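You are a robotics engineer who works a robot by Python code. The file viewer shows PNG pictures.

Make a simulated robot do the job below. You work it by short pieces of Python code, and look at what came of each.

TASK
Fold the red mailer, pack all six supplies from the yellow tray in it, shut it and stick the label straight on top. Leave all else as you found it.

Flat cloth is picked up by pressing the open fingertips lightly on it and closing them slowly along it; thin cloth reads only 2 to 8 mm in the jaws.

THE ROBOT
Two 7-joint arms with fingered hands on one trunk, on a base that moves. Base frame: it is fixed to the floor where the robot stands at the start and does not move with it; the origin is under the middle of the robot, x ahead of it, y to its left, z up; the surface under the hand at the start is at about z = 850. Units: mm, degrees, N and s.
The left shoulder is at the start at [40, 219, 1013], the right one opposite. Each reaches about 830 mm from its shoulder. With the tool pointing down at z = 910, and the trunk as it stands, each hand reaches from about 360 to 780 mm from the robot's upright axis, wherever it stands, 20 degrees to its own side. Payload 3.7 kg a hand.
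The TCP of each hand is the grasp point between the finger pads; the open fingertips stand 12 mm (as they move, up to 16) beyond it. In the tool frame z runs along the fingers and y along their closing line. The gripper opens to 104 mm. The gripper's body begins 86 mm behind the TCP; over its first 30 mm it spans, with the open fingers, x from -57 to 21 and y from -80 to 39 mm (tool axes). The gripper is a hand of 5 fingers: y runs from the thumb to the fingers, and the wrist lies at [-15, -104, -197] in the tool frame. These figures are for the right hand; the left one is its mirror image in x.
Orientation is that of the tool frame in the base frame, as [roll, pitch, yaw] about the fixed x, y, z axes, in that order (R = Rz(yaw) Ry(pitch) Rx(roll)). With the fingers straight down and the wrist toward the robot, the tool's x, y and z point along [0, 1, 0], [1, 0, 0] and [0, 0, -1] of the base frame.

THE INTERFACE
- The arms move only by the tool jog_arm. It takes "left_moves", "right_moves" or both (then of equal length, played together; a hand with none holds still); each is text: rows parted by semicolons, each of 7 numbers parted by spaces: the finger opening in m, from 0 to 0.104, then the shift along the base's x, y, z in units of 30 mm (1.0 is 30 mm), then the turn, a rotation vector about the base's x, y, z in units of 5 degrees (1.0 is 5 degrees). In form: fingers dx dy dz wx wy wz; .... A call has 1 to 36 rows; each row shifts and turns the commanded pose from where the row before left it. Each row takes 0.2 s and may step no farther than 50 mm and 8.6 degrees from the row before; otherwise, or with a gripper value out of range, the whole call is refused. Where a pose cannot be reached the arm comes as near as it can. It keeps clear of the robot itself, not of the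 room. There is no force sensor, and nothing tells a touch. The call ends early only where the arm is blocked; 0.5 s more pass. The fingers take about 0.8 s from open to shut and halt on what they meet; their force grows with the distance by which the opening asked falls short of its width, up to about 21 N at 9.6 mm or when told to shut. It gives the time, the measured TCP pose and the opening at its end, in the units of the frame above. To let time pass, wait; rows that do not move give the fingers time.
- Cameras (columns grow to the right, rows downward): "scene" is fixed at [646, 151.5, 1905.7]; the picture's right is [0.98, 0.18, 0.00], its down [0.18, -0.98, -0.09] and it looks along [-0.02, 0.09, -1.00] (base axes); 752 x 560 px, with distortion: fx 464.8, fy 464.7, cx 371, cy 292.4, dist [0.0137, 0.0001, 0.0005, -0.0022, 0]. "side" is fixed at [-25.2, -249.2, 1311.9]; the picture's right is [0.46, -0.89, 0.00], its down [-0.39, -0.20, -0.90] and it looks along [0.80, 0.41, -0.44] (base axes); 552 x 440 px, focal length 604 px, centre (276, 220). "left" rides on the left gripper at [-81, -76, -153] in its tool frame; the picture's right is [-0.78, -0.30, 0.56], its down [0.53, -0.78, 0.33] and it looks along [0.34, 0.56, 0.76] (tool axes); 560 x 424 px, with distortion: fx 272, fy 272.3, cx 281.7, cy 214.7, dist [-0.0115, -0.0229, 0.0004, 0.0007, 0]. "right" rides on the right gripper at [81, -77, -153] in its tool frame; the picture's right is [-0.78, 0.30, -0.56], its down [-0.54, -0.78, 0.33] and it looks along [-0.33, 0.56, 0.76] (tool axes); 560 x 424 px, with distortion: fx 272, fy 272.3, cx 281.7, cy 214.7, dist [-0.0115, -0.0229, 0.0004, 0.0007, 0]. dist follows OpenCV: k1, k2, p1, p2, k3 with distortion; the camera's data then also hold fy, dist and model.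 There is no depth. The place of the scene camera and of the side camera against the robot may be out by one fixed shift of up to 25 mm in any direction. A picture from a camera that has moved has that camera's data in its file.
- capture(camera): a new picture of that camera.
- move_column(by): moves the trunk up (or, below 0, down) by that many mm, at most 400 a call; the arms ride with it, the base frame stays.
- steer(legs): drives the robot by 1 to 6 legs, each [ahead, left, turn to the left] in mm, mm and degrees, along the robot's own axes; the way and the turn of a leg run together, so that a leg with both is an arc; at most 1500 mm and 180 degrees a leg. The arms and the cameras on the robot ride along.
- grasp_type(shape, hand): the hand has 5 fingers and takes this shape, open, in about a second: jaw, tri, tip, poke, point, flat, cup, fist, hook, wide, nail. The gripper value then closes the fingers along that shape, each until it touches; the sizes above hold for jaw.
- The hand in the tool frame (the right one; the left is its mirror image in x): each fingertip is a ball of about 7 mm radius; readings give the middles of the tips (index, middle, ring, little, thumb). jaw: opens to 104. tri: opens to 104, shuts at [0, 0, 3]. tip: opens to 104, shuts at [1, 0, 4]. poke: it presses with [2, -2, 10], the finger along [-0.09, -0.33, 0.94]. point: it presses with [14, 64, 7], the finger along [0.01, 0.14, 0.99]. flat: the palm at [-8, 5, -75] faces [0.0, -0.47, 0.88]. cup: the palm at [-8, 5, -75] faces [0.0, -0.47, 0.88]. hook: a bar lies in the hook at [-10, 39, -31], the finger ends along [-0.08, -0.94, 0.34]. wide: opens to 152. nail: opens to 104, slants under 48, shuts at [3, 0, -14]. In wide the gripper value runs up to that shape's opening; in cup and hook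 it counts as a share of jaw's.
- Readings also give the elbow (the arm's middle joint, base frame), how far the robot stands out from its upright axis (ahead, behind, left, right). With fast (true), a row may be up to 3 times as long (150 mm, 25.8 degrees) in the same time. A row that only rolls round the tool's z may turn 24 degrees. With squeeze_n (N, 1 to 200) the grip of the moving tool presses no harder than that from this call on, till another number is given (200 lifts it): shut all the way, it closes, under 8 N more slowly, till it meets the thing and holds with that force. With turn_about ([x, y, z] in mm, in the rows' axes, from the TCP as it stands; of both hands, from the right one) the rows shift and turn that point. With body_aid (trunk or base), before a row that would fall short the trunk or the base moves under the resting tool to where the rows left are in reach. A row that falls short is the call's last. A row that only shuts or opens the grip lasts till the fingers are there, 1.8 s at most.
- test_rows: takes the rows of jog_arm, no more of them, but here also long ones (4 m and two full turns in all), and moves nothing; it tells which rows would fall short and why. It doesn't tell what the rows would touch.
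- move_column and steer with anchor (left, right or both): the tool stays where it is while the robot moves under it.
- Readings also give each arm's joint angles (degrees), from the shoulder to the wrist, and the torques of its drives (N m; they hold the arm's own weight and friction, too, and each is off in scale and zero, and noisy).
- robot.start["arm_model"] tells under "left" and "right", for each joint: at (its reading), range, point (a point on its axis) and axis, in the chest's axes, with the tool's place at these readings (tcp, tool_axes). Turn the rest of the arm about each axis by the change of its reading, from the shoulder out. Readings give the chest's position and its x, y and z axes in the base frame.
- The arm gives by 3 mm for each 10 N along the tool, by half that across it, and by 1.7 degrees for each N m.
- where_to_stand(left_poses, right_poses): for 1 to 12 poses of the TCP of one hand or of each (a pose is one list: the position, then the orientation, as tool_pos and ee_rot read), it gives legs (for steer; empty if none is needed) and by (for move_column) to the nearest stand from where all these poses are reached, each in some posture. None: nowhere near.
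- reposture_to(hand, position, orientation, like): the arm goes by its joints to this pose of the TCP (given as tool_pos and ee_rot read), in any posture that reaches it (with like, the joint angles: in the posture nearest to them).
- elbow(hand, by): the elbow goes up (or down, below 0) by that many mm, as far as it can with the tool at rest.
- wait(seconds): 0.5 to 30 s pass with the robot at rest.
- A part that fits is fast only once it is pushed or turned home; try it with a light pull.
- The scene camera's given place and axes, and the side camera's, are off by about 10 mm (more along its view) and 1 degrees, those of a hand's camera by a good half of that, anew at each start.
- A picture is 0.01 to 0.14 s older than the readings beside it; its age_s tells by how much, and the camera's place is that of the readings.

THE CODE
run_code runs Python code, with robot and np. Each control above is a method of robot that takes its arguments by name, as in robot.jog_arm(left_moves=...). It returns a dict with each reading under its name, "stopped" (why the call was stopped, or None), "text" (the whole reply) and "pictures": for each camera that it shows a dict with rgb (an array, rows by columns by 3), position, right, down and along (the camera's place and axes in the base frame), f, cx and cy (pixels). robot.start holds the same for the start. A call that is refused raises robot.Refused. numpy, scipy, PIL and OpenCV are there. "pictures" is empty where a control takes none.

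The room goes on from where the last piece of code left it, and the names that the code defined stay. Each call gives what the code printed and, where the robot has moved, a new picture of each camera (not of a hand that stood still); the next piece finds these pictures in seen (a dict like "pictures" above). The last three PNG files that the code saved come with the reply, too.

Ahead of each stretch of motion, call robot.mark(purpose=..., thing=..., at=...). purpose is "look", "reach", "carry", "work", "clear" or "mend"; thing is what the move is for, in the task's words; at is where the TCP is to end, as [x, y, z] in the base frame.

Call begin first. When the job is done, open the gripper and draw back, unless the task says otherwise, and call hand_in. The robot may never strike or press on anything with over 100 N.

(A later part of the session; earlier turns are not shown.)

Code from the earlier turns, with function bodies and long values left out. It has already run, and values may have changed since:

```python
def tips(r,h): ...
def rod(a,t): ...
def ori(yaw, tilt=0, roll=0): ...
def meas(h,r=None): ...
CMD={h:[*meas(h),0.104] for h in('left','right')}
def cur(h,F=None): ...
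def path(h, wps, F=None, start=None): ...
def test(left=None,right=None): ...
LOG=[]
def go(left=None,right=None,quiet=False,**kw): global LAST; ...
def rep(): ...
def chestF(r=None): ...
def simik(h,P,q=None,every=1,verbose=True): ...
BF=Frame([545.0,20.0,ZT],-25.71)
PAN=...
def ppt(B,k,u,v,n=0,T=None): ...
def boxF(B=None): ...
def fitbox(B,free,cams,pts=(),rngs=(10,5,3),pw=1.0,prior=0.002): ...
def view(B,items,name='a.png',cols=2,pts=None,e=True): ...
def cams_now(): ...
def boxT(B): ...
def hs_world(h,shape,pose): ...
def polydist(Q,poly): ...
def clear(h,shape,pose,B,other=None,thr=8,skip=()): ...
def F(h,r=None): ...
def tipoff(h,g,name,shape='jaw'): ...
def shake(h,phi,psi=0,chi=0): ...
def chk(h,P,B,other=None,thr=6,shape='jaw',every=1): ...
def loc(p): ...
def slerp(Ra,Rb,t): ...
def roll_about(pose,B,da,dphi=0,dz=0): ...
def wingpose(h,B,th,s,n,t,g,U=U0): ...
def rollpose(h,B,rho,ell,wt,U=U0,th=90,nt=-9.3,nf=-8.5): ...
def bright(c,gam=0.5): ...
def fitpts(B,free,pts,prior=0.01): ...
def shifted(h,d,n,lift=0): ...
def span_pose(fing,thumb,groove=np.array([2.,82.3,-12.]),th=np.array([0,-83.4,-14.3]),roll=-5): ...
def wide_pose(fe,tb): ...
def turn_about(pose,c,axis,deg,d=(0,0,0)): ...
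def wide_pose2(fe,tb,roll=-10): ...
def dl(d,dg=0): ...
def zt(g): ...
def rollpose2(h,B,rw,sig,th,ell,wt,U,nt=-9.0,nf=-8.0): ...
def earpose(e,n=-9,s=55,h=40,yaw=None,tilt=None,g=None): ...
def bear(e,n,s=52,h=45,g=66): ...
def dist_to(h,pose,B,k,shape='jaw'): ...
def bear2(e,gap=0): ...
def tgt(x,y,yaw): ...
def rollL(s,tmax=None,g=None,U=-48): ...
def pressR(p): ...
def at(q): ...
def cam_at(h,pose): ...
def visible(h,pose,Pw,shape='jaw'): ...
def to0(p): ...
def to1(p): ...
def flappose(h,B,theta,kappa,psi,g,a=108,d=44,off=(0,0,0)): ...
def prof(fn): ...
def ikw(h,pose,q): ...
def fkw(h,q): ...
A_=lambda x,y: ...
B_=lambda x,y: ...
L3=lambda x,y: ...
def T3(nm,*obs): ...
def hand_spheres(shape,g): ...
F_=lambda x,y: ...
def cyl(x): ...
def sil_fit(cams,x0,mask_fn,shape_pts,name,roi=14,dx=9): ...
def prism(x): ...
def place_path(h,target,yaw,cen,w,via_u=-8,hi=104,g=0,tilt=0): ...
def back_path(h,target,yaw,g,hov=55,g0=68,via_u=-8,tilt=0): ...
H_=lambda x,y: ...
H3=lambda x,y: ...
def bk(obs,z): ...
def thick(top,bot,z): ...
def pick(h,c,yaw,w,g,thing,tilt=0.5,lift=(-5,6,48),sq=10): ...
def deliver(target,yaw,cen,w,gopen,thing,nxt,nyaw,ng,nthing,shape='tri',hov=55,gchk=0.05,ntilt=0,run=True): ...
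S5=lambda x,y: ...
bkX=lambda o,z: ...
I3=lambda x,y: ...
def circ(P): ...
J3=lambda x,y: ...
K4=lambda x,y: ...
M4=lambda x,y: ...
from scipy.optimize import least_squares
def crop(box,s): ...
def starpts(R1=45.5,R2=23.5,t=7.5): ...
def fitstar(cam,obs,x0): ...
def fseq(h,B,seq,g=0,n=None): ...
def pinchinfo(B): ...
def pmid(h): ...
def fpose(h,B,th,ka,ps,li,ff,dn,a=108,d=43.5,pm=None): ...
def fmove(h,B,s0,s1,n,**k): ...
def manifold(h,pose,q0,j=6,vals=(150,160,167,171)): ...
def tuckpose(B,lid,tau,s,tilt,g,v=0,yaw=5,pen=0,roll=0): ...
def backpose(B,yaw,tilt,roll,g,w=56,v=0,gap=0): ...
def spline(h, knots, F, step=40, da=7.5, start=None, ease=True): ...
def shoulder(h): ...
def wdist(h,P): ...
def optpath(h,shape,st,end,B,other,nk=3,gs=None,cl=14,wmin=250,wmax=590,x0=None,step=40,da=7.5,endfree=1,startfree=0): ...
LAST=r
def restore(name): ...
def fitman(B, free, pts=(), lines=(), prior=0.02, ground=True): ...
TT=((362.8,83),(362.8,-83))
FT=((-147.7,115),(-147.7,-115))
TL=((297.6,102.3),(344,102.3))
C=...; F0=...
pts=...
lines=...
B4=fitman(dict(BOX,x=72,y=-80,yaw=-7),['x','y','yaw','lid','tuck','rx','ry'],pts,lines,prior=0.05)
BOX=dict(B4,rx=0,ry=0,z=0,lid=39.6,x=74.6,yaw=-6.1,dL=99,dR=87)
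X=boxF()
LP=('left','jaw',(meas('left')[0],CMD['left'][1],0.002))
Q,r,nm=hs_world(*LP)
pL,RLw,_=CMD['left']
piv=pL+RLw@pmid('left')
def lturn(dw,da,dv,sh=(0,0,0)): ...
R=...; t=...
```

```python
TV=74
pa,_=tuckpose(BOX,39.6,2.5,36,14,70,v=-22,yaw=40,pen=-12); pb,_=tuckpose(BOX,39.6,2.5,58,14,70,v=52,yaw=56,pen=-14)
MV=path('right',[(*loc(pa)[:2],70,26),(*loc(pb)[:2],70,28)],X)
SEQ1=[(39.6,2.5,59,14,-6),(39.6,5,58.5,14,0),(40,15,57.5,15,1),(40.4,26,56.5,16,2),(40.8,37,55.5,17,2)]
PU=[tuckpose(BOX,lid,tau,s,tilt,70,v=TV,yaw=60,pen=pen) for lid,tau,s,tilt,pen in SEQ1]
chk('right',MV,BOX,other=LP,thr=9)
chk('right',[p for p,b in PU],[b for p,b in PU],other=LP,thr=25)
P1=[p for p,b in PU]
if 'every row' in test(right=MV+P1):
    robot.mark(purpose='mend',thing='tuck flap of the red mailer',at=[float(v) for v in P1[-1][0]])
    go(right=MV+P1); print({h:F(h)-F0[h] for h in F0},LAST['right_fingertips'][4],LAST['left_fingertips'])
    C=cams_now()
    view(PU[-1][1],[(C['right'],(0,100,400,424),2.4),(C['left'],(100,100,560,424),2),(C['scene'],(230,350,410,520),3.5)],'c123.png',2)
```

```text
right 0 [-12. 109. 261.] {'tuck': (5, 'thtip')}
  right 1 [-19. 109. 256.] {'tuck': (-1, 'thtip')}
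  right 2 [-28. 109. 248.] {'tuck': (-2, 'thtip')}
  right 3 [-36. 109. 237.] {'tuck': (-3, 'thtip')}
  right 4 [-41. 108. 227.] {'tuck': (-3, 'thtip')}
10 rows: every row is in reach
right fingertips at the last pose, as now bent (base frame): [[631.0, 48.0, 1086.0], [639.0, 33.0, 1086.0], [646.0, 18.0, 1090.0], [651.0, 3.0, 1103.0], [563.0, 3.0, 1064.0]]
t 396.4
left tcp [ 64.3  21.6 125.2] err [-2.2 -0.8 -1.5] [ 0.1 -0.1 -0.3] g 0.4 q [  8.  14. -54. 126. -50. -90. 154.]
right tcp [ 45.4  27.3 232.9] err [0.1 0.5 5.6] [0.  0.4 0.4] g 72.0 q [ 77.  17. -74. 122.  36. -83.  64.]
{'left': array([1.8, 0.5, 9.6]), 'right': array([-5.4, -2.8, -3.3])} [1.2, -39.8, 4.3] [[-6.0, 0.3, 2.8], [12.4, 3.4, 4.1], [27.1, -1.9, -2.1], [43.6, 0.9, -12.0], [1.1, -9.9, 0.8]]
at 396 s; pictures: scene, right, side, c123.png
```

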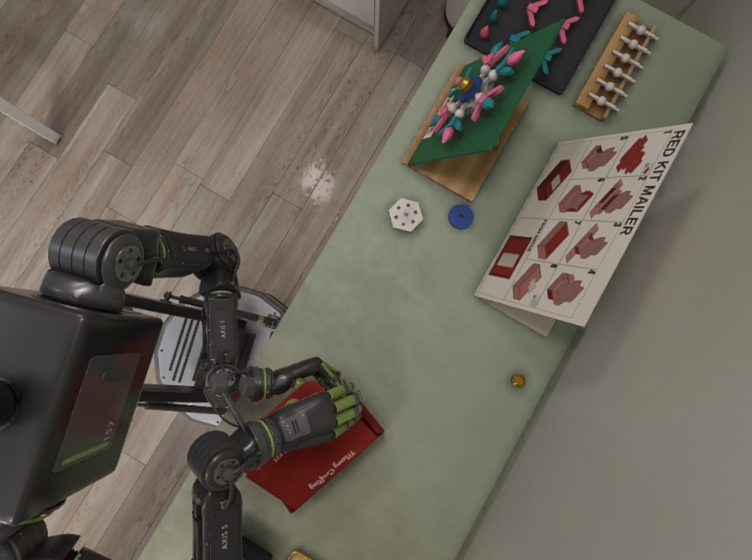

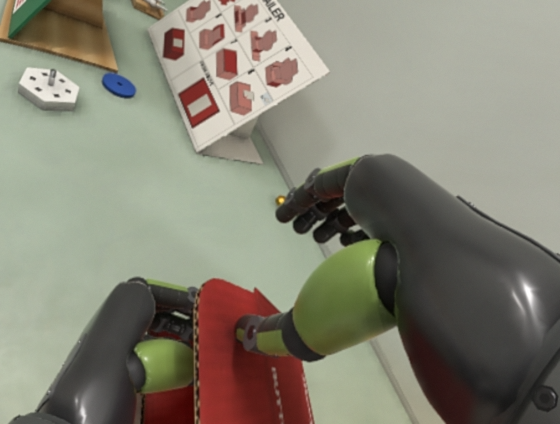

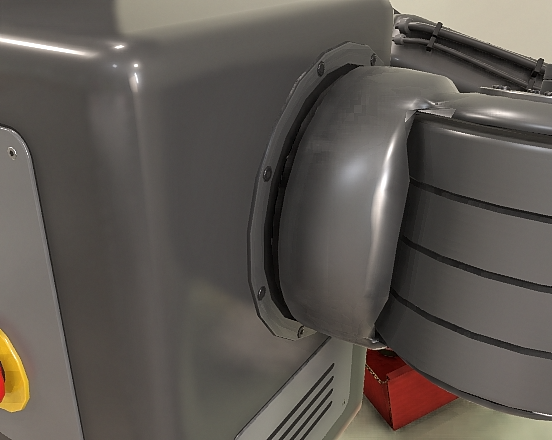

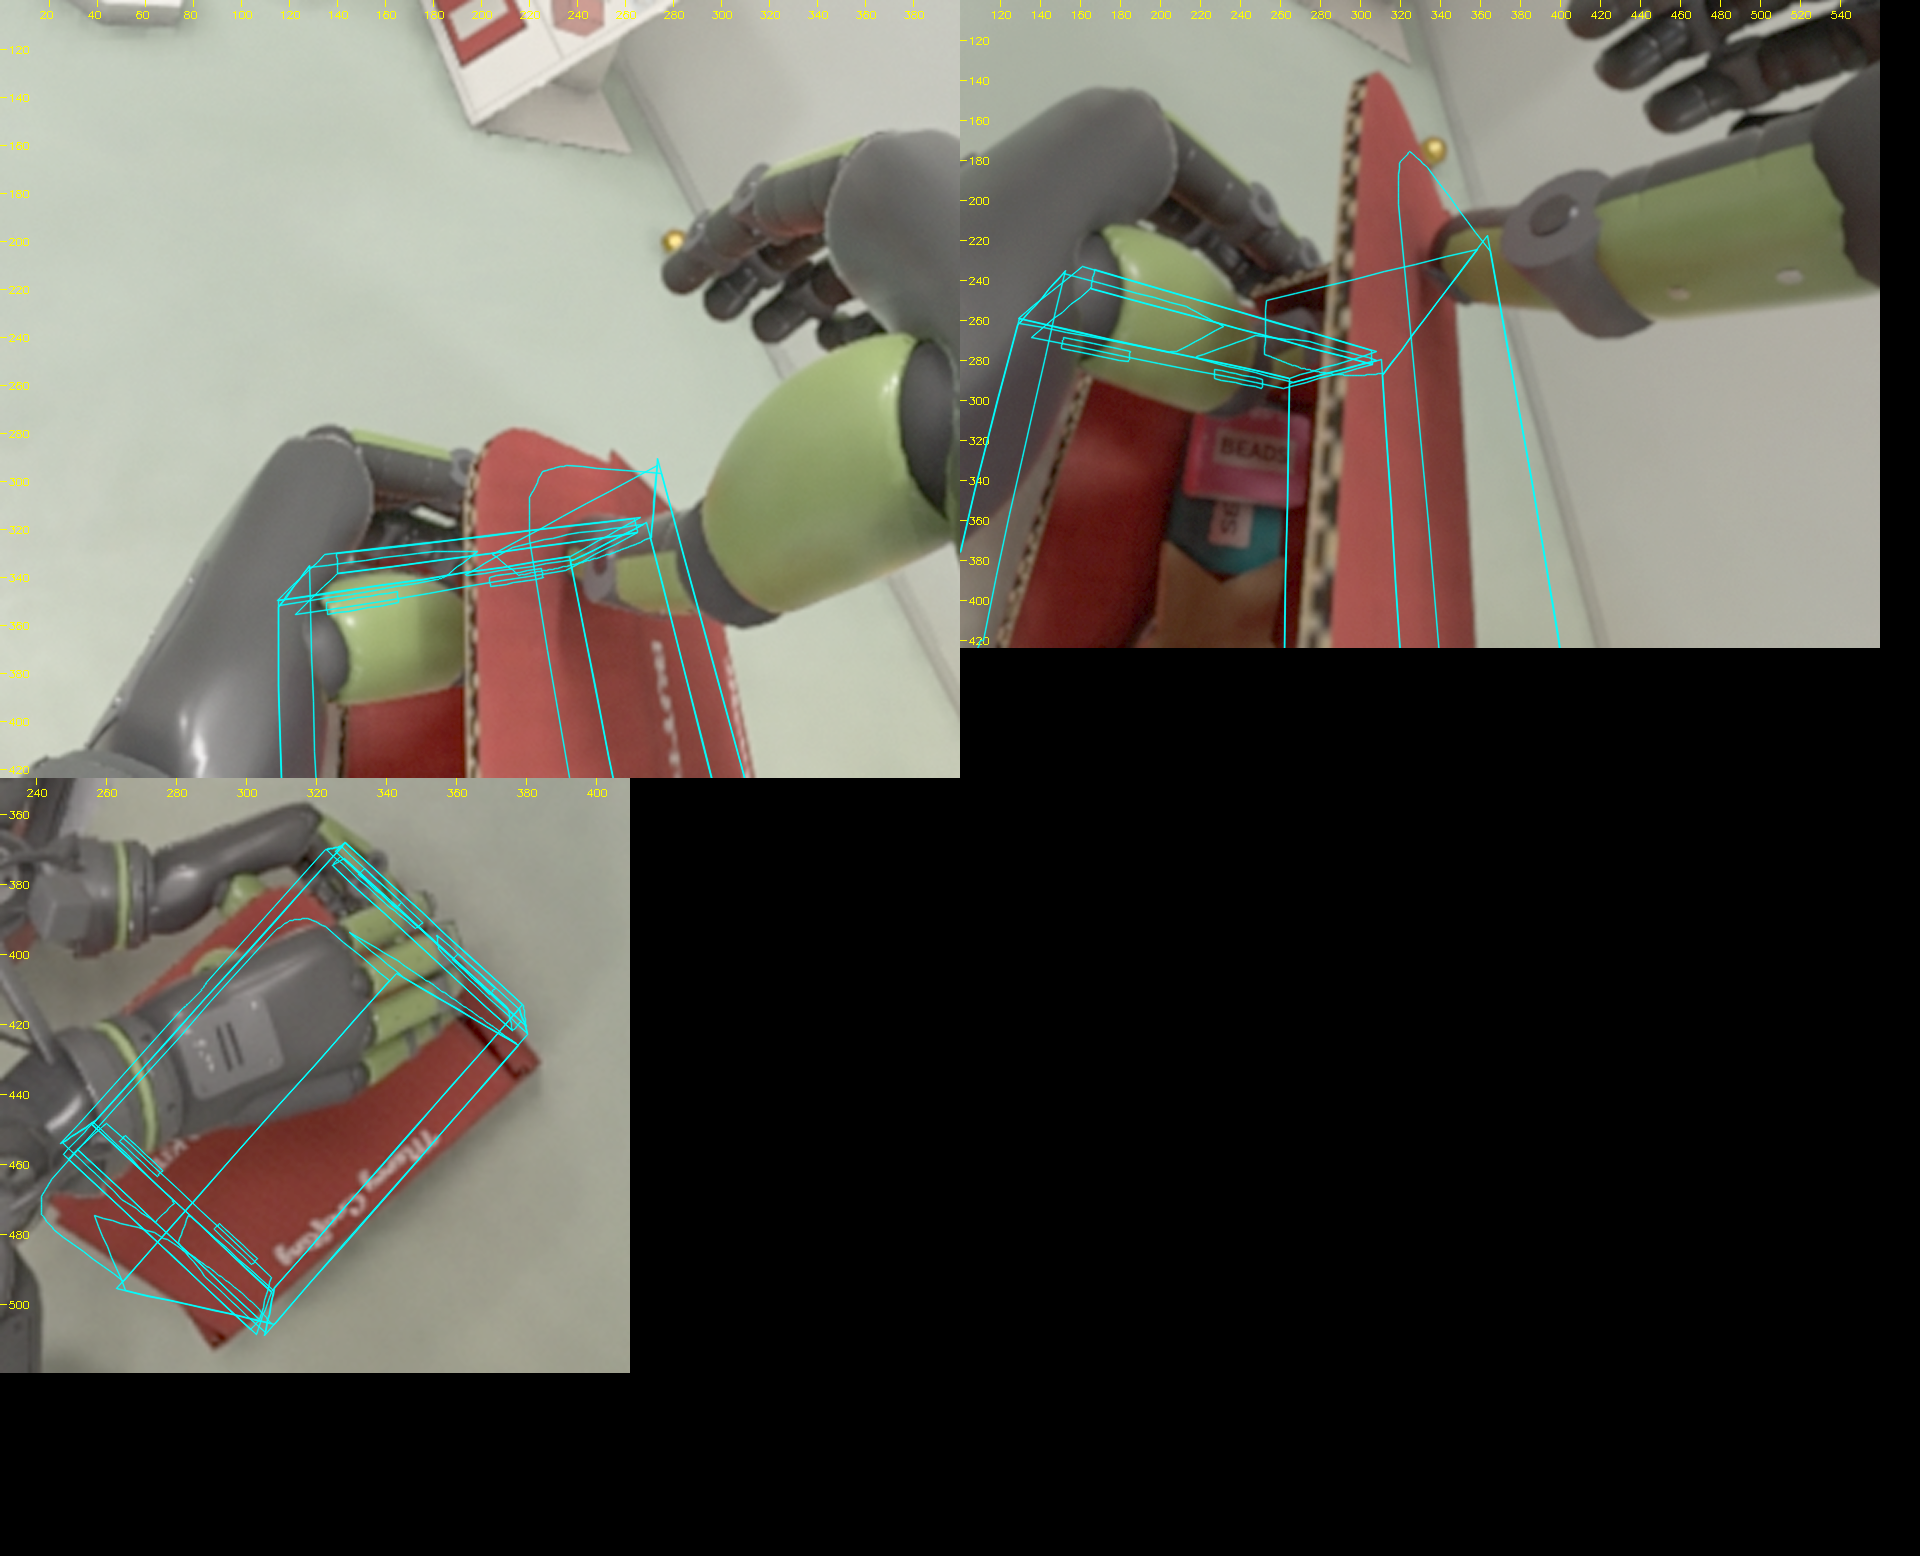

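```python
pts=[(C['right'],'lid',297.6,107.4,(254.5,287.5)),(C['scene'],'bw',147.7,115.7,(383,431)),(C['scene'],'bw',147.7,-115.7,(290.5,512.5)),(C['scene'],'lid',297.6,-107.4,(243,476))]
lines=[(C['left'],'tuck',*TT,(291,200)),(C['left'],'tuck',*TT,(277,418)),(C['right'],'tuck',*TT,(195,320)),(C['right'],'tuck',*TT,(195.5,420)),(C['scene'],'tuck',*TT,(300,384)),(C['scene'],'tuck',*TT,(270,411)),
(C['left'],'fw',*FT,(160,295)),(C['left'],'fw',*FT,(121,420)),(C['right'],'fw',*FT,(142,400)),(C['left'],'tuck',*TL,(330,175)),(C['right'],'tuck',*TL,(235,284)),
(C['left'],'lid',(297.6,107),(297.6,-107),(352,330)),(C['right'],'bw',(147.7,115),(147.7,-115),(309,400))]
B4=fitman(dict(BOX,x=72,y=-85,yaw=-13,ry=-15,lid=38,tuck=15),['x','y','yaw','lid','tuck','rx','ry'],pts,lines,prior=0.02)
pinchinfo(B4)
R,t=boxT(B4)['tuck']; print('thumb on tuck (s,v,n)',((tips(LAST,'right')[4]-t)@R-[297.6,0,0]).round(1),B4['z'])
view(dict(B4),[(C['right'],(60,240,360,424),3),(C['left'],(100,100,460,424),2.4),(C['scene'],(230,350,410,520),4),(C['side'],(330,320,500,440),4)],'c124.png',2)
```

```text
{'x': (88.7, 2.5), 'y': (-91.9, 2.4), 'yaw': (-13.8, 0.5), 'lid': (46.4, 0.5), 'tuck': (13.3, 1.0), 'rx': (-0.9, 0.8), 'ry': (-11.4, 0.9)} [ 0.6 -0.7 -1.5  4.8  2.1  1.2  3.5 -0.2 -0.9  0.1  0.6  0.5 -2.2 -1.   1.5  2.7 -1.7 -0.8 -0.2  0.  -3.3]
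left [[108.4, 43.4, -4.8], [99.8, 60.0, -5.1], [98.9, 74.5, 3.4], [101.2, 93.8, 4.8], [106.5, 48.5, 6.6]]
right [[185.0, -52.2, 247.7], [171.6, -60.4, 240.7], [161.0, -72.6, 233.3], [157.6, -90.5, 223.9], [189.9, -13.7, 175.3]]
thumb on tuck (s,v,n) [ 37.9  68.4 -13.6] 17.383741453367634
at 396 s; pictures: c124.png
```

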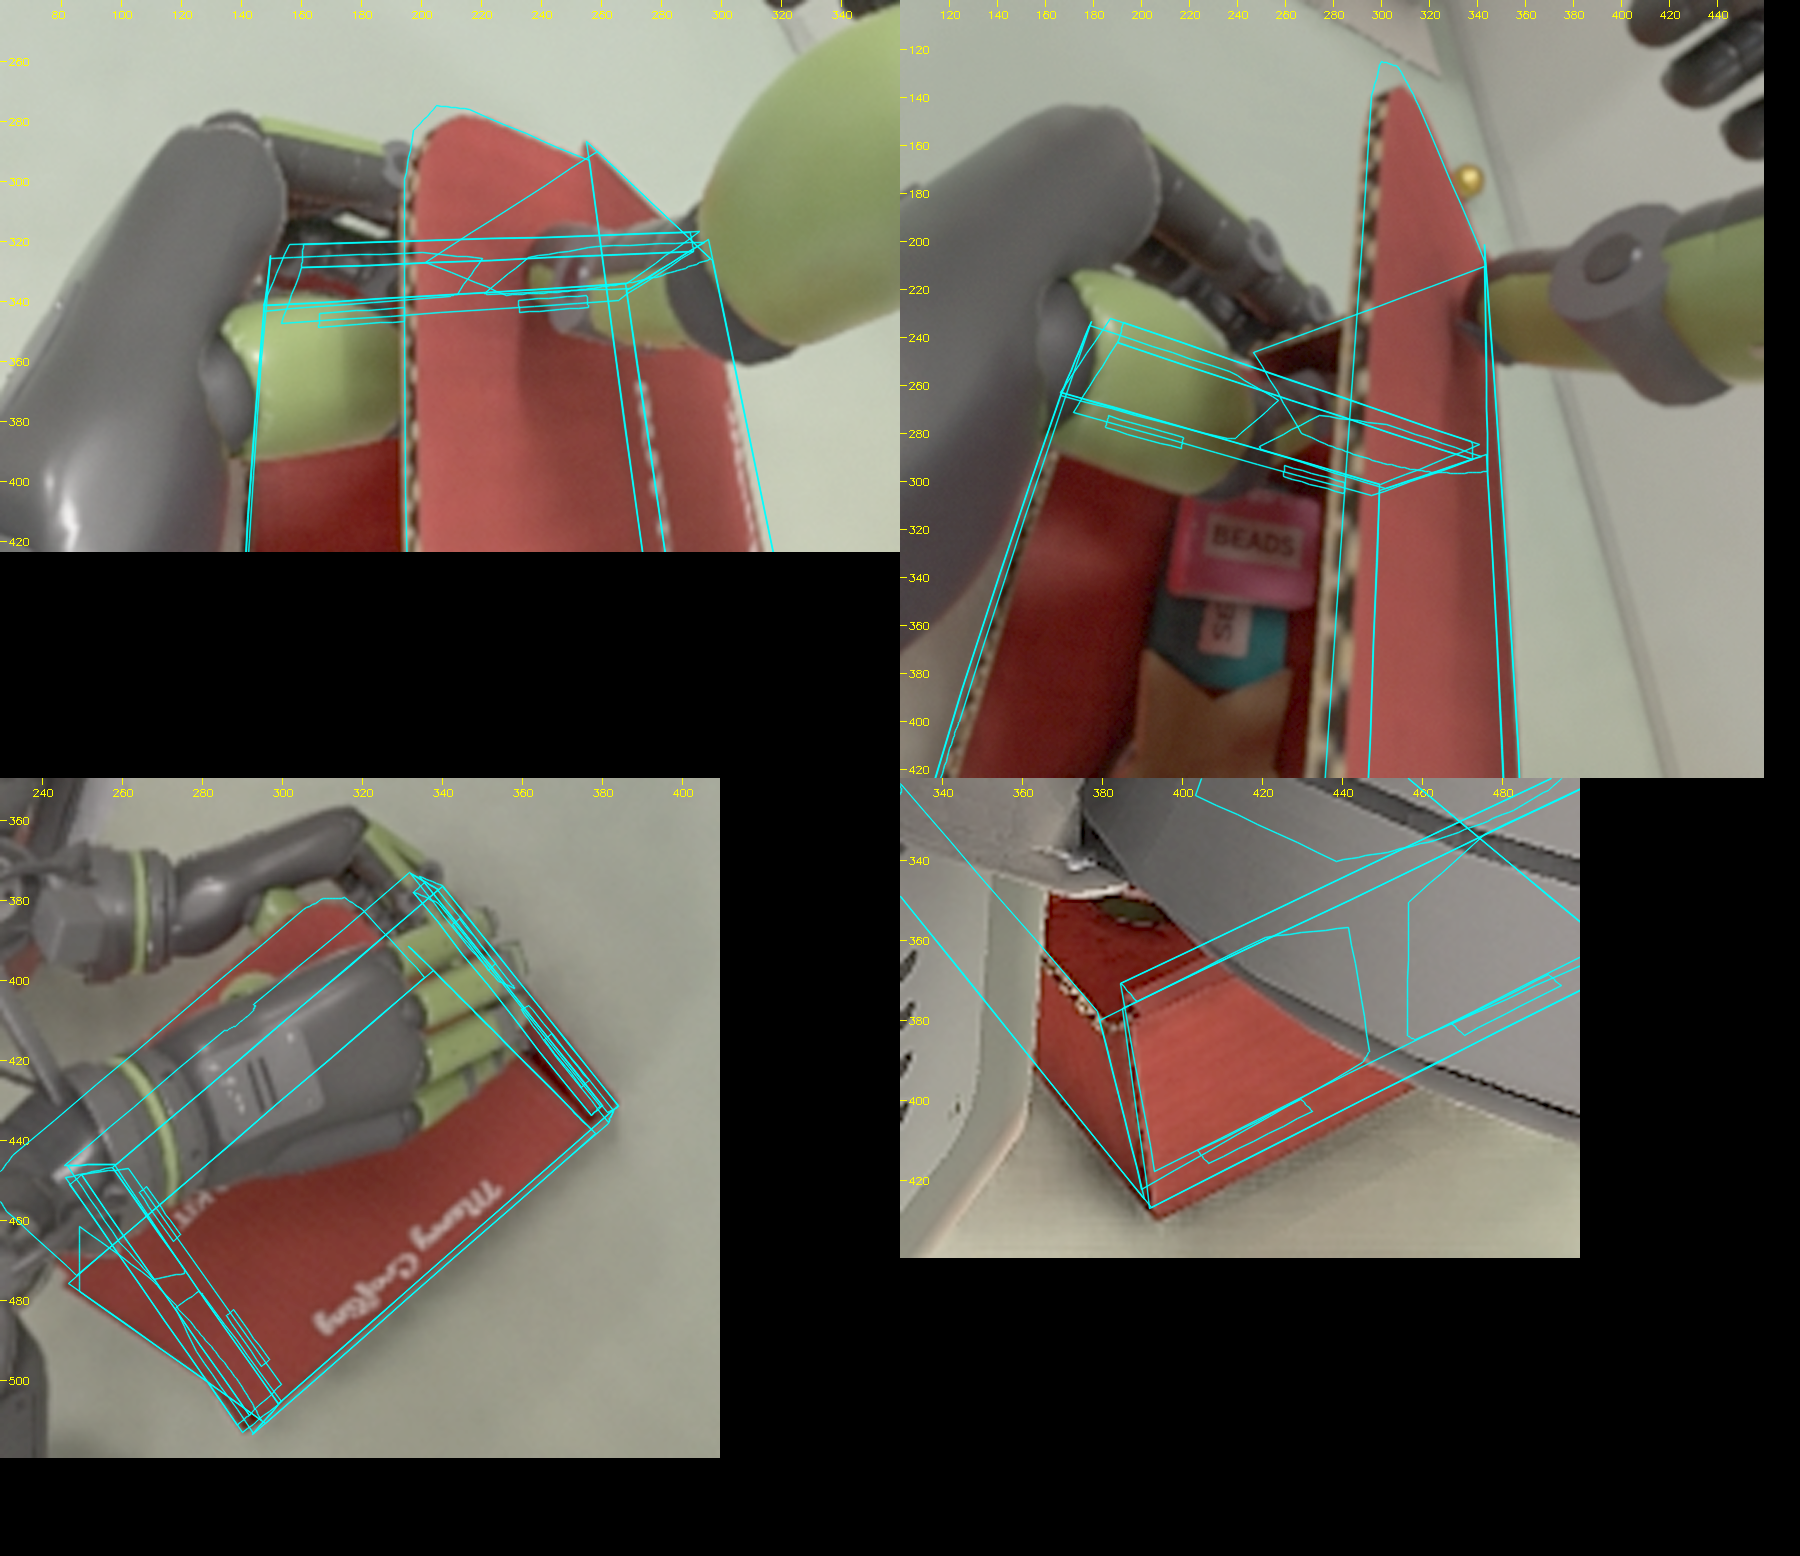

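```python
pe,_=tuckpose(BOX,40.5,3,46,15,70,v=TV,yaw=60,pen=-4)
print(cur('right',X)[0],X.l(pe[0]))
PB=path('right',[(*loc(pe)[:2],70,6)],X); print(len(PB))
robot.mark(purpose='mend',thing='red mailer',at=[float(v) for v in PB[-1][0]])
go(right=PB); print({h:F(h)-F0[h] for h in F0})
C=cams_now()
view(dict(BOX,tuck=3,lid=40.5),[(C['right'],(60,240,360,424),3),(C['left'],(100,100,560,424),2.2),(C['scene'],(230,350,410,520),4),(C['side'],(330,320,500,440),4)],'c125.png',2)
```

```text
[-41.15 108.49 227.3 ] [ -8.69 108.92 248.43]
7
t 399.0
left tcp [ 65.9  21.9 126.4] err [-0.6 -0.6 -0.3] [0.  0.1 0.1] g 2.5 q [  8.  14. -54. 126. -50. -90. 154.]
right tcp [ 79.   23.1 248.6] err [ 1.5 -0.7  0.2] [0.3 0.3 0.3] g 70.8 q [ 79.  19. -71. 117.  43. -80.  58.]
{'left': array([-1.3, -0.4,  3.3]), 'right': array([-3.4, -2.5,  0.7])}
at 399 s; pictures: scene, right, side
```

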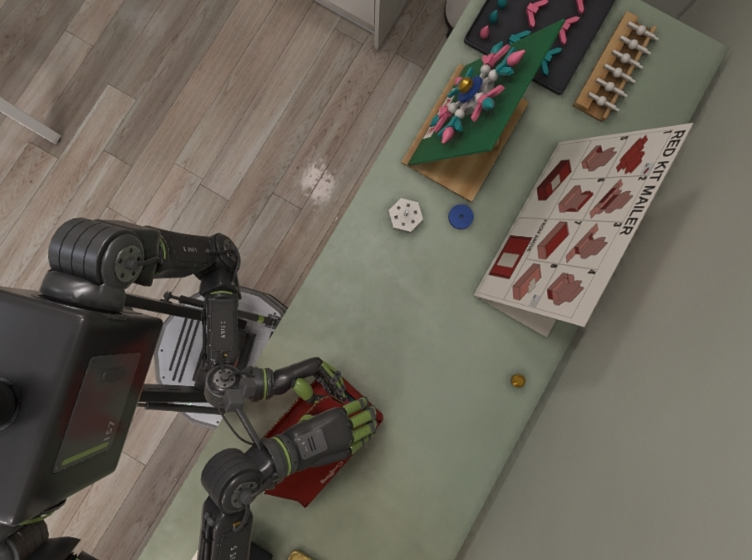

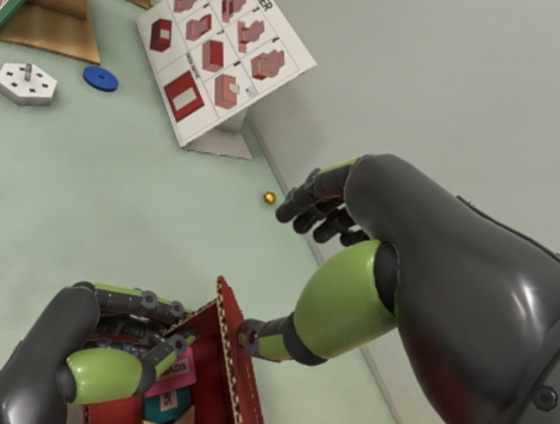

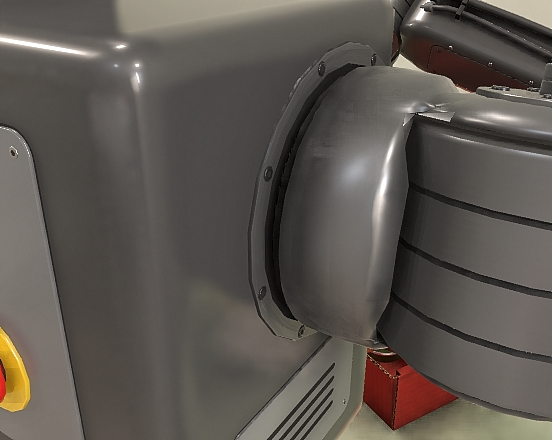

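View /workdir/runs/start0/c125.png

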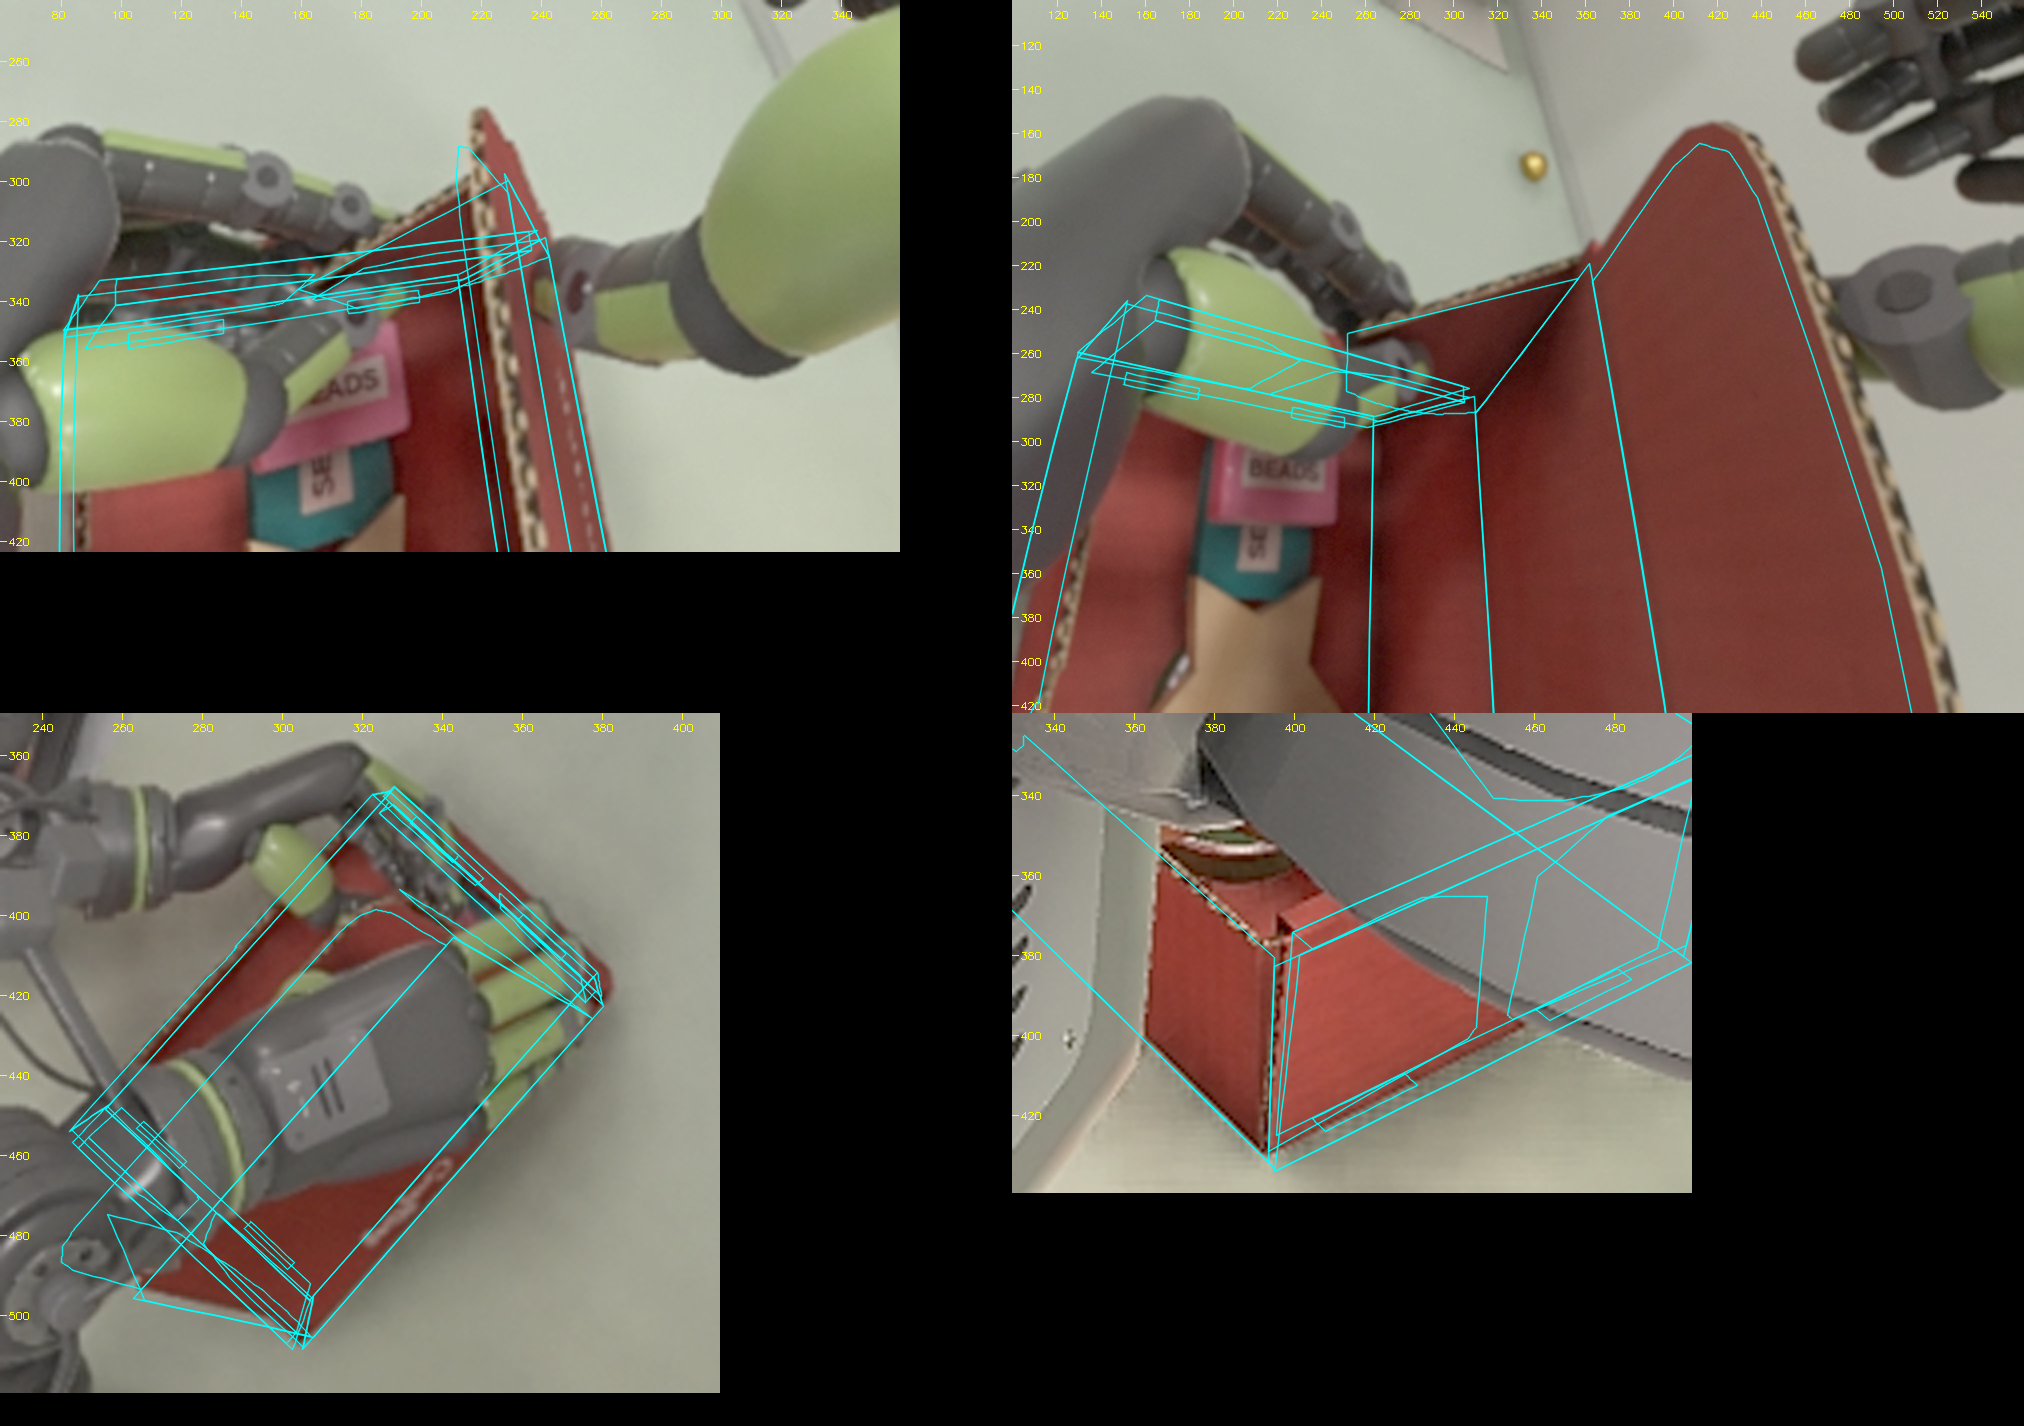

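```python
pts=[(C['left'],'lid',297.6,107.4,(363.5,209)),(C['scene'],'bw',147.7,115.7,(382.5,418)),(C['scene'],'bw',147.7,-115.7,(305.5,506)),(C['side'],'fw',-147.7,-115.7,(394,377)),(C['side'],'base',-77.2,-118.8,(395,429))]
lines=[(C['left'],'tuck',*TT,(465,235)),(C['left'],'tuck',*TT,(526,418)),(C['right'],'tuck',*TT,(222,320)),(C['right'],'tuck',*TT,(238,420)),
(C['left'],'fw',*FT,(138,340)),(C['left'],'fw',*FT,(118,420)),(C['right'],'fw',*FT,(87,415)),(C['left'],'tuck',*TL,(385,183)),(C['scene'],'fw',*FT,(297,401)),(C['scene'],'fw',*FT,(266,436))]
B4=fitman(dict(BOX,tuck=3),['x','y','yaw','lid','tuck','rx','ry'],pts,lines,prior=0.05); pinchinfo(B4)
BOX=dict(B4,rx=0,ry=0,z=0); X=boxF()
def virt(u,v,hd):
    L=dict(LAST); p=BF.w([u,v,0]); a=np.radians(BF.a+hd)
    L['chest position']=[p[0],p[1],LAST['chest position'][2]]; L['chest axes']=[[np.cos(a),np.sin(a),0],[-np.sin(a),np.cos(a),0],[0,0,1]]; return L
print([k for k in LAST if 'chest' in k])
```

```text
{'x': (78.7, 1.0), 'y': (-79.8, 1.3), 'yaw': (-5.9, 0.4), 'lid': (40.4, 0.3), 'tuck': (1.3, 1.3), 'rx': (-0.4, 0.5), 'ry': (-0.4, 0.4)} [-0.6 -0.1  0.9  3.2  3.   1.7 -0.  -2.5 -0.  -1.3 -0.4  0.5  0.5 -0.2  4.7  0.4 -0.8  2.3  0.4  0.6]
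left [[106.9, 44.8, -0.9], [97.0, 57.7, -0.2], [90.4, 73.1, 6.6], [87.6, 92.3, 6.4], [107.0, 48.4, 11.3]]
right [[191.6, -63.5, 244.4], [182.0, -74.2, 235.0], [176.1, -88.0, 225.5], [179.1, -105.2, 214.7], [195.1, -18.4, 173.4]]
['chest position', 'chest axes']
at 399 s; pictures: none, as the robot has not moved
```

```python
BOX.update(lid=40,tuck=2,dL=89,dR=88,y=-80.5)
X=boxF()
REAL=LAST; LAST=virt(-410,-170,8)
def bstop(x0,vf=15,amin=55,keeper=True,B=None):
    B=BOX if B is None else B; T=boxT(B); S=shoulder('right'); o=np.array([-15,-104,-197.])
    def mk(x): return (X.w(x[:3]),X.R@ori(*x[3:6]),float(np.clip(x[6],0,104))/1000)
    def f(x):
        p=mk(x); Q,rad,nm=hs_world('right','jaw',p); r=[]
        Lb=(Q-T['bw'][1])@T['bw'][0]; Ll=(Q-T['lid'][1])@T['lid'][0]
        ix,th=nm.index('ixtip'),nm.index('thtip')
        r+=[3*(Lb[ix,2]+1.5+rad[ix]),0.5*(Lb[ix,0]-77.2-54),0.3*(Lb[ix,1]-vf)]
        if keeper: r+=[3*(Ll[th,2]+1.5+rad[th]+2),0.4*min(Ll[th,0]-147.7-amin,0),min(95-abs(Ll[th,1]),0)]
        cl=np.array([0 if n in('ixtip','midtip','ringtip','thtip') else (1 if n in('ix2','mid2','th2') else (4 if n=='ix1' else 8)) for n in nm])
        for k in('bw','lid','tuck','oR','sR','dR'):
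            r+=list(np.maximum(cl-(polydist((Q-T[k][1])@T[k][0],PAN[k][1])-rad),0))
        r+=list(np.maximum(20-(Q[:,2]-850-rad),0)); r+=[0.5*max(np.linalg.norm(p[0]+p[1]@o-S)-560,0),0.05*(x[4]-0),0.03*x[5],0.02*(x[3]-60),max(x[6]-102,0)]
        return np.array(r)
    s=least_squares(f,x0,x_scale=10,max_nfev=60); p=mk(s.x); Q,rad,nm=hs_world('right','jaw',p)
    q,ep,ea,el,wr=simik('right',[p],q=LAST['right_joint angles'],verbose=False)[0]
    print(s.x.round(),round(s.cost,1),{n:X.l(Q[nm.index(n)]).round().tolist() for n in('ixtip','midtip','thtip','cam','wristtip')},q.round(),round(ep),wdist('right',[p]),clear('right','jaw',p,B,thr=8))
    return p
for x0 in ([75,-30,85,70,-25,0,100],[80,-30,85,90,-25,10,100],[70,-30,85,55,-30,20,100]):
    pb=bstop(x0)
pb0=bstop([90,-20,58,85,10,5,50],keeper=False)
LAST=REAL
```

```text
[ 78. -35.  94.  72. -30.  -6. 102.] 14.0 {'ixtip': [90.0, 12.0, 61.0], 'midtip': [106.0, 7.0, 63.0], 'thtip': [59.0, -84.0, 120.0], 'cam': [-17.0, 5.0, 264.0], 'wristtip': [73.0, -26.0, 317.0]} [ 82.   5. -87.  54.  78. -79.  -9.] 0 [561] {'bw': (-1, 'ix2'), 'lid': (0, 'ix2')}
[ 78. -35.  94.  72. -30.  -6. 102.] 14.0 {'ixtip': [90.0, 12.0, 61.0], 'midtip': [106.0, 7.0, 63.0], 'thtip': [59.0, -84.0, 120.0], 'cam': [-17.0, 5.0, 264.0], 'wristtip': [73.0, -26.0, 317.0]} [ 82.   5. -87.  54.  78. -79.  -9.] 0 [561] {'bw': (-1, 'ix2'), 'lid': (0, 'ix2')}
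[ 78. -35.  94.  72. -30.  -6. 102.] 14.0 {'ixtip': [90.0, 12.0, 61.0], 'midtip': [106.0, 7.0, 63.0], 'thtip': [59.0, -84.0, 120.0], 'cam': [-17.0, 5.0, 264.0], 'wristtip': [73.0, -26.0, 317.0]} [ 82.   5. -87.  54.  78. -79.  -9.] 0 [561] {'bw': (-1, 'ix2'), 'lid': (0, 'ix2')}
[95.  5. 63. 82. -3.  2.  1.] 4.0 {'ixtip': [90.0, 13.0, 59.0], 'midtip': [106.0, 11.0, 58.0], 'thtip': [93.0, -3.0, 60.0], 'cam': [5.0, -55.0, 230.0], 'wristtip': [102.0, -90.0, 265.0]} [ 72.  12. -75.  54.  88. -59. -33.] 0 [561] {'bw': (0, 'ixtip'), 'lid': (1, 'th2'), 'tuck': (8, 'cam')}
at 399 s; pictures: none, as the robot has not moved
```

```python
def vback(back,left=0,turn=0):
    a=np.radians(20.3); return virt(-322-back*np.cos(a)-left*np.sin(a),-203-back*np.sin(a)+left*np.cos(a),20.3+turn)
def bstop2(x0,vt=-15,amin=55,B=None,wmax=560):
    B=BOX if B is None else B; T=boxT(B); S=shoulder('right'); o=np.array([-15,-104,-197.])
    def mk(x): return (X.w(x[:3]),X.R@ori(*x[3:6]),float(np.clip(x[6],0,104))/1000)
    def f(x):
        p=mk(x); Q,rad,nm=hs_world('right','jaw',p); r=[]
        Lb=(Q-T['bw'][1])@T['bw'][0]; Ll=(Q-T['lid'][1])@T['lid'][0]
        ix,th=nm.index('ixtip'),nm.index('thtip')
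        r+=[3*(Lb[th,2]+1.5+rad[th]),0.7*(Lb[th,0]-77.2-54),0.3*(Lb[th,1]-vt)]
        r+=[3*(Ll[ix,2]+1.5+rad[ix]+3),0.4*min(Ll[ix,0]-147.7-amin,0),min(92-abs(Ll[ix,1]),0)]
        cl=np.array([0 if n in('ixtip','midtip','ringtip','thtip') else (2 if n in('ix2','mid2','th2') else (4 if n=='ix1' else 8)) for n in nm])
        for k in('bw','lid','tuck','oR','sR','dR'):
            r+=list(np.maximum(cl-(polydist((Q-T[k][1])@T[k][0],PAN[k][1])-rad),0))
        r+=list(np.maximum(20-(Q[:,2]-850-rad),0)); r+=[0.5*max(np.linalg.norm(p[0]+p[1]@o-S)-wmax,0),0.03*(x[4]-25),0.03*x[5],0.02*(x[3]-90),max(x[6]-102,0)]
        return np.array(r)
    s=least_squares(f,x0,x_scale=10,max_nfev=60); p=mk(s.x); Q,rad,nm=hs_world('right','jaw',p)
    q,ep,ea,el,wr=simik('right',[p],q=LAST['right_joint angles'],verbose=False)[0]
    print(s.x.round(),round(s.cost,1),{n:X.l(Q[nm.index(n)]).round().tolist() for n in('ixtip','midtip','thtip','cam','wristtip')},q.round(),round(ep),wdist('right',[p]),clear('right','jaw',p,B,thr=8))
    return p
def vpose(B,lid,tau,pitch,v=0,yaw=0,pen=0):
    # left hand shut, the tuck's tip edge seated in the groove between thumb and fingers
    b=dict(B,lid=lid,tuck=tau); R=X.R@ori(yaw,90-pitch)
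    e=ppt(b,'tuck',362.8,v,0)
    return (e-R@np.array([0,0,8.0-pen]),R,0.0),b
for back,left in ((50,0),(70,0),(70,-30),(90,0)):
    LAST=vback(back,left); print('--',back,left)
    pb=bstop2([72,25,85,110,30,0,100])
    PV=[vpose(BOX,*a) for a in ((40,3,60),(45,25,55),(50,50,50),(54,72,45),(60,90,45),(68,104,45))]
    o=simik('left',[p for p,b in PV],q=[60,50,-70,120,20,-70,80],verbose=False)
    print(wdist('left',[p for p,b in PV]),[x[0].round().tolist() for x in (o[0],o[3],o[5])],[round(x[1]) for x in o])
    c_,Rch_=chestF(); print('wrist in chest',[((p[0]+p[1]@[15,-104,-197]-c_)@Rch_).round().tolist() for p,b in (PV[0],PV[3],PV[5])])
    print([clear('left','jaw',p,b,other=('right','jaw',pb),thr=200).get('other') for p,b in PV])
LAST=REAL
```

```text
-- 50 0
Traceback (most recent call last):
  File "code250", line 28, in <module>
    pb=bstop2([72,25,85,110,30,0,100])
  File "code250", line 17, in bstop2
    s=least_squares(f,x0,x_scale=10,max_nfev=60); p=mk(s.x); Q,rad,nm=hs_world('right','jaw',p)
ValueError: operands could not be broadcast together with shapes (795,) (788,)
at 399 s; pictures: none, as the robot has not moved
```

```python
LAST=REAL
def bstop2(x0,vt=-15,amin=55,B=None,wmax=560,g=100):
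    B=BOX if B is None else B; T=boxT(B); S=shoulder('right'); o=np.array([-15,-104,-197.])
    def mk(x): return (X.w(x[:3]),X.R@ori(*x[3:6]),g/1000)
    def f(x):
        p=mk(x); Q,rad,nm=hs_world('right','jaw',p); r=[]
        Lb=(Q-T['bw'][1])@T['bw'][0]; Ll=(Q-T['lid'][1])@T['lid'][0]
        ix,th=nm.index('ixtip'),nm.index('thtip')
        r+=[3*(Lb[th,2]+1.5+rad[th]),0.7*(Lb[th,0]-77.2-54),0.3*(Lb[th,1]-vt)]
        r+=[3*(Ll[ix,2]+1.5+rad[ix]+3),0.4*min(Ll[ix,0]-147.7-amin,0),min(92-abs(Ll[ix,1]),0)]
        cl=np.array([0 if n in('ixtip','midtip','ringtip','thtip') else (2 if n in('ix2','mid2','th2') else (4 if n=='ix1' else 8)) for n in nm])
        for k in('bw','lid','tuck','oR','sR','dR'):
            r+=list(np.maximum(cl-(polydist((Q-T[k][1])@T[k][0],PAN[k][1])-rad),0))
        r+=list(np.maximum(20-(Q[:,2]-850-rad),0)); r+=[0.5*max(np.linalg.norm(p[0]+p[1]@o-S)-wmax,0),0.03*(x[4]-25),0.03*x[5],0.02*(x[3]-90)]
        return np.array(r)
    s=least_squares(f,x0,x_scale=10,max_nfev=60); p=mk(s.x); Q,rad,nm=hs_world('right','jaw',p)
    q,ep,ea,el,wr=simik('right',[p],q=LAST['right_joint angles'],verbose=False)[0]
    print(s.x.round(),round(s.cost,1),{n:X.l(Q[nm.index(n)]).round().tolist() for n in('ixtip','midtip','thtip','cam','wristtip')},q.round(),round(ep),wdist('right',[p]),clear('right','jaw',p,B,thr=8))
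    return p
try:
  for back,left in ((50,0),(70,0),(70,-30),(90,0)):
    LAST=vback(back,left); print('--',back,left)
    pb=bstop2([72,25,85,110,30,0])
    PV=[vpose(BOX,*a) for a in ((40,3,60),(45,25,55),(50,50,50),(54,72,45),(60,90,45),(68,104,45))]
    o=simik('left',[p for p,b in PV],q=[60,50,-70,120,20,-70,80],verbose=False)
    print(wdist('left',[p for p,b in PV]),[x[0].round().tolist() for x in (o[0],o[3],o[5])],[round(x[1]) for x in o])
    c_,Rch_=chestF(); print('wrist in chest',[((p[0]+p[1]@[15,-104,-197]-c_)@Rch_).round().tolist() for p,b in (PV[0],PV[3],PV[5])])
    print([clear('left','jaw',p,b,other=('right','jaw',pb),thr=200).get('other') for p,b in PV])
finally: LAST=REAL
```

```text
-- 50 0
[ 78.  28.  92. 112.  35.   9.] 2.0 {'ixtip': [58.0, 73.0, 122.0], 'midtip': [74.0, 79.0, 119.0], 'thtip': [90.0, -16.0, 56.0], 'cam': [72.0, -146.0, 188.0], 'wristtip': [181.0, -145.0, 188.0]} [ 52.  20. -42.  55. 114. -71. -73.] 0 [560] {'bw': (0, 'thtip'), 'lid': (3, 'th2')}
[251, 220, 222, 252, 281, 310] [[75.0, 34.0, -77.0, 139.0, 21.0, -83.0, 73.0], [35.0, 42.0, -81.0, 139.0, -36.0, -65.0, 76.0], [25.0, 39.0, -76.0, 127.0, -44.0, -54.0, 79.0]] [0, 11, 8, 0, 0, 0]
wrist in chest [[258.0, 96.0, -5.0], [199.0, 125.0, -169.0], [219.0, 115.0, -229.0]]
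[(131, 'mid2'), (142, 'mid2'), (143, 'mid2'), (134, 'ring2'), (119, 'ring2'), (108, 'ring2')]
-- 70 0
[ 78.  28.  92. 109.  34.   5.] 5.9 {'ixtip': [59.0, 74.0, 122.0], 'midtip': [75.0, 79.0, 120.0], 'thtip': [90.0, -16.0, 58.0], 'cam': [56.0, -146.0, 187.0], 'wristtip': [165.0, -150.0, 195.0]} [ 53.  20. -43.  54. 113. -67. -75.] 0 [561] {'bw': (0, 'th2'), 'lid': (2, 'th2')}
[269, 237, 237, 265, 293, 322] [[74.0, 34.0, -75.0, 135.0, 21.0, -80.0, 71.0], [37.0, 42.0, -80.0, 136.0, -33.0, -63.0, 77.0], [27.0, 38.0, -75.0, 124.0, -41.0, -52.0, 80.0]] [0, 0, 0, 0, 0, 0]
wrist in chest [[278.0, 96.0, -5.0], [219.0, 125.0, -169.0], [239.0, 115.0, -229.0]]
[(124, 'mid2'), (136, 'mid2'), (139, 'mid2'), (132, 'ring2'), (120, 'ring2'), (109, 'ring2')]
-- 70 -30
[ 78.  28.  92. 109.  34.   5.] 5.9 {'ixtip': [59.0, 73.0, 122.0], 'midtip': [75.0, 79.0, 120.0], 'thtip': [90.0, -16.0, 58.0], 'cam': [56.0, -146.0, 187.0], 'wristtip': [165.0, -150.0, 195.0]} [ 53.  17. -45.  54. 112. -64. -74.] 0 [561] {'bw': (0, 'th2'), 'lid': (2, 'th2')}
[257, 225, 227, 256, 285, 313] [[72.0, 41.0, -73.0, 138.0, 23.0, -76.0, 69.0], [35.0, 49.0, -77.0, 138.0, -33.0, -58.0, 79.0], [26.0, 44.0, -73.0, 126.0, -42.0, -49.0, 83.0]] [0, 4, 1, 0, 0, 0]
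wrist in chest [[278.0, 126.0, -5.0], [219.0, 155.0, -169.0], [239.0, 145.0, -229.0]]
[(124, 'mid2'), (136, 'mid2'), (139, 'mid2'), (132, 'ring2'), (119, 'ring2'), (109, 'ring2')]
-- 90 0
[ 78.  28.  93. 106.  33.   1.] 13.5 {'ixtip': [59.0, 74.0, 121.0], 'midtip': [76.0, 79.0, 121.0], 'thtip': [90.0, -17.0, 59.0], 'cam': [41.0, -145.0, 185.0], 'wristtip': [148.0, -155.0, 201.0]} [ 54.  20. -45.  54. 112. -63. -76.] 0 [562] {'bw': (0, 'th2'), 'lid': (1, 'th2')}
[287, 254, 253, 279, 307, 335] [[73.0, 34.0, -74.0, 132.0, 22.0, -76.0, 69.0], [38.0, 42.0, -78.0, 133.0, -30.0, -60.0, 77.0], [29.0, 37.0, -74.0, 121.0, -39.0, -50.0, 80.0]] [0, 0, 0, 0, 0, 0]
wrist in chest [[298.0, 96.0, -5.0], [239.0, 125.0, -169.0], [259.0, 115.0, -229.0]]
[(118, 'mid2'), (129, 'mid2'), (134, 'mid2'), (130, 'mid2'), (119, 'ring2'), (109, 'ring1')]
at 399 s; pictures: none, as the robot has not moved
```

```python
robot.mark(purpose='reach',thing='tuck flap of the red mailer',at=[float(v) for v in CMD['left'][0]])
b4={h:meas(h) for h in ('left','right')}
r=robot.steer(legs=[[-80,15,0]],anchor='both'); LAST=r; LOG.append(r)
print(r['stopped'],r['robot x, y, heading'] if 'robot x, y, heading' in r else r['text'][-400:])
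rep()
for h in b4: print(h,(meas(h)[0]-b4[h][0]).round(1))
C=cams_now()
view(BOX,[(C['right'],(60,240,360,424),3),(C['left'],(100,100,560,424),2),(C['scene'],(230,350,410,520),4),(C['side'],(200,200,552,440),2.5)],'c126.png',2)
```

```text
None [88.8, -4.3, -5.2]
t 401.9
left tcp [ 66.   21.5 126.2] err [-0.5 -1.  -0.5] [0.  0.1 0.1] g 0.0 q [ 17.   9. -48. 112. -43. -84. 153.]
right tcp [ 79.8  22.4 248.7] err [ 2.2 -1.3  0.3] [0.4 0.2 0.4] g 68.6 q [ 81.  20. -71. 102.  48. -69.  46.]
left [-0.1 -0.4 -0.2]
right [ 0.4 -0.9  0.1]
at 402 s; pictures: scene, side, c126.png
```

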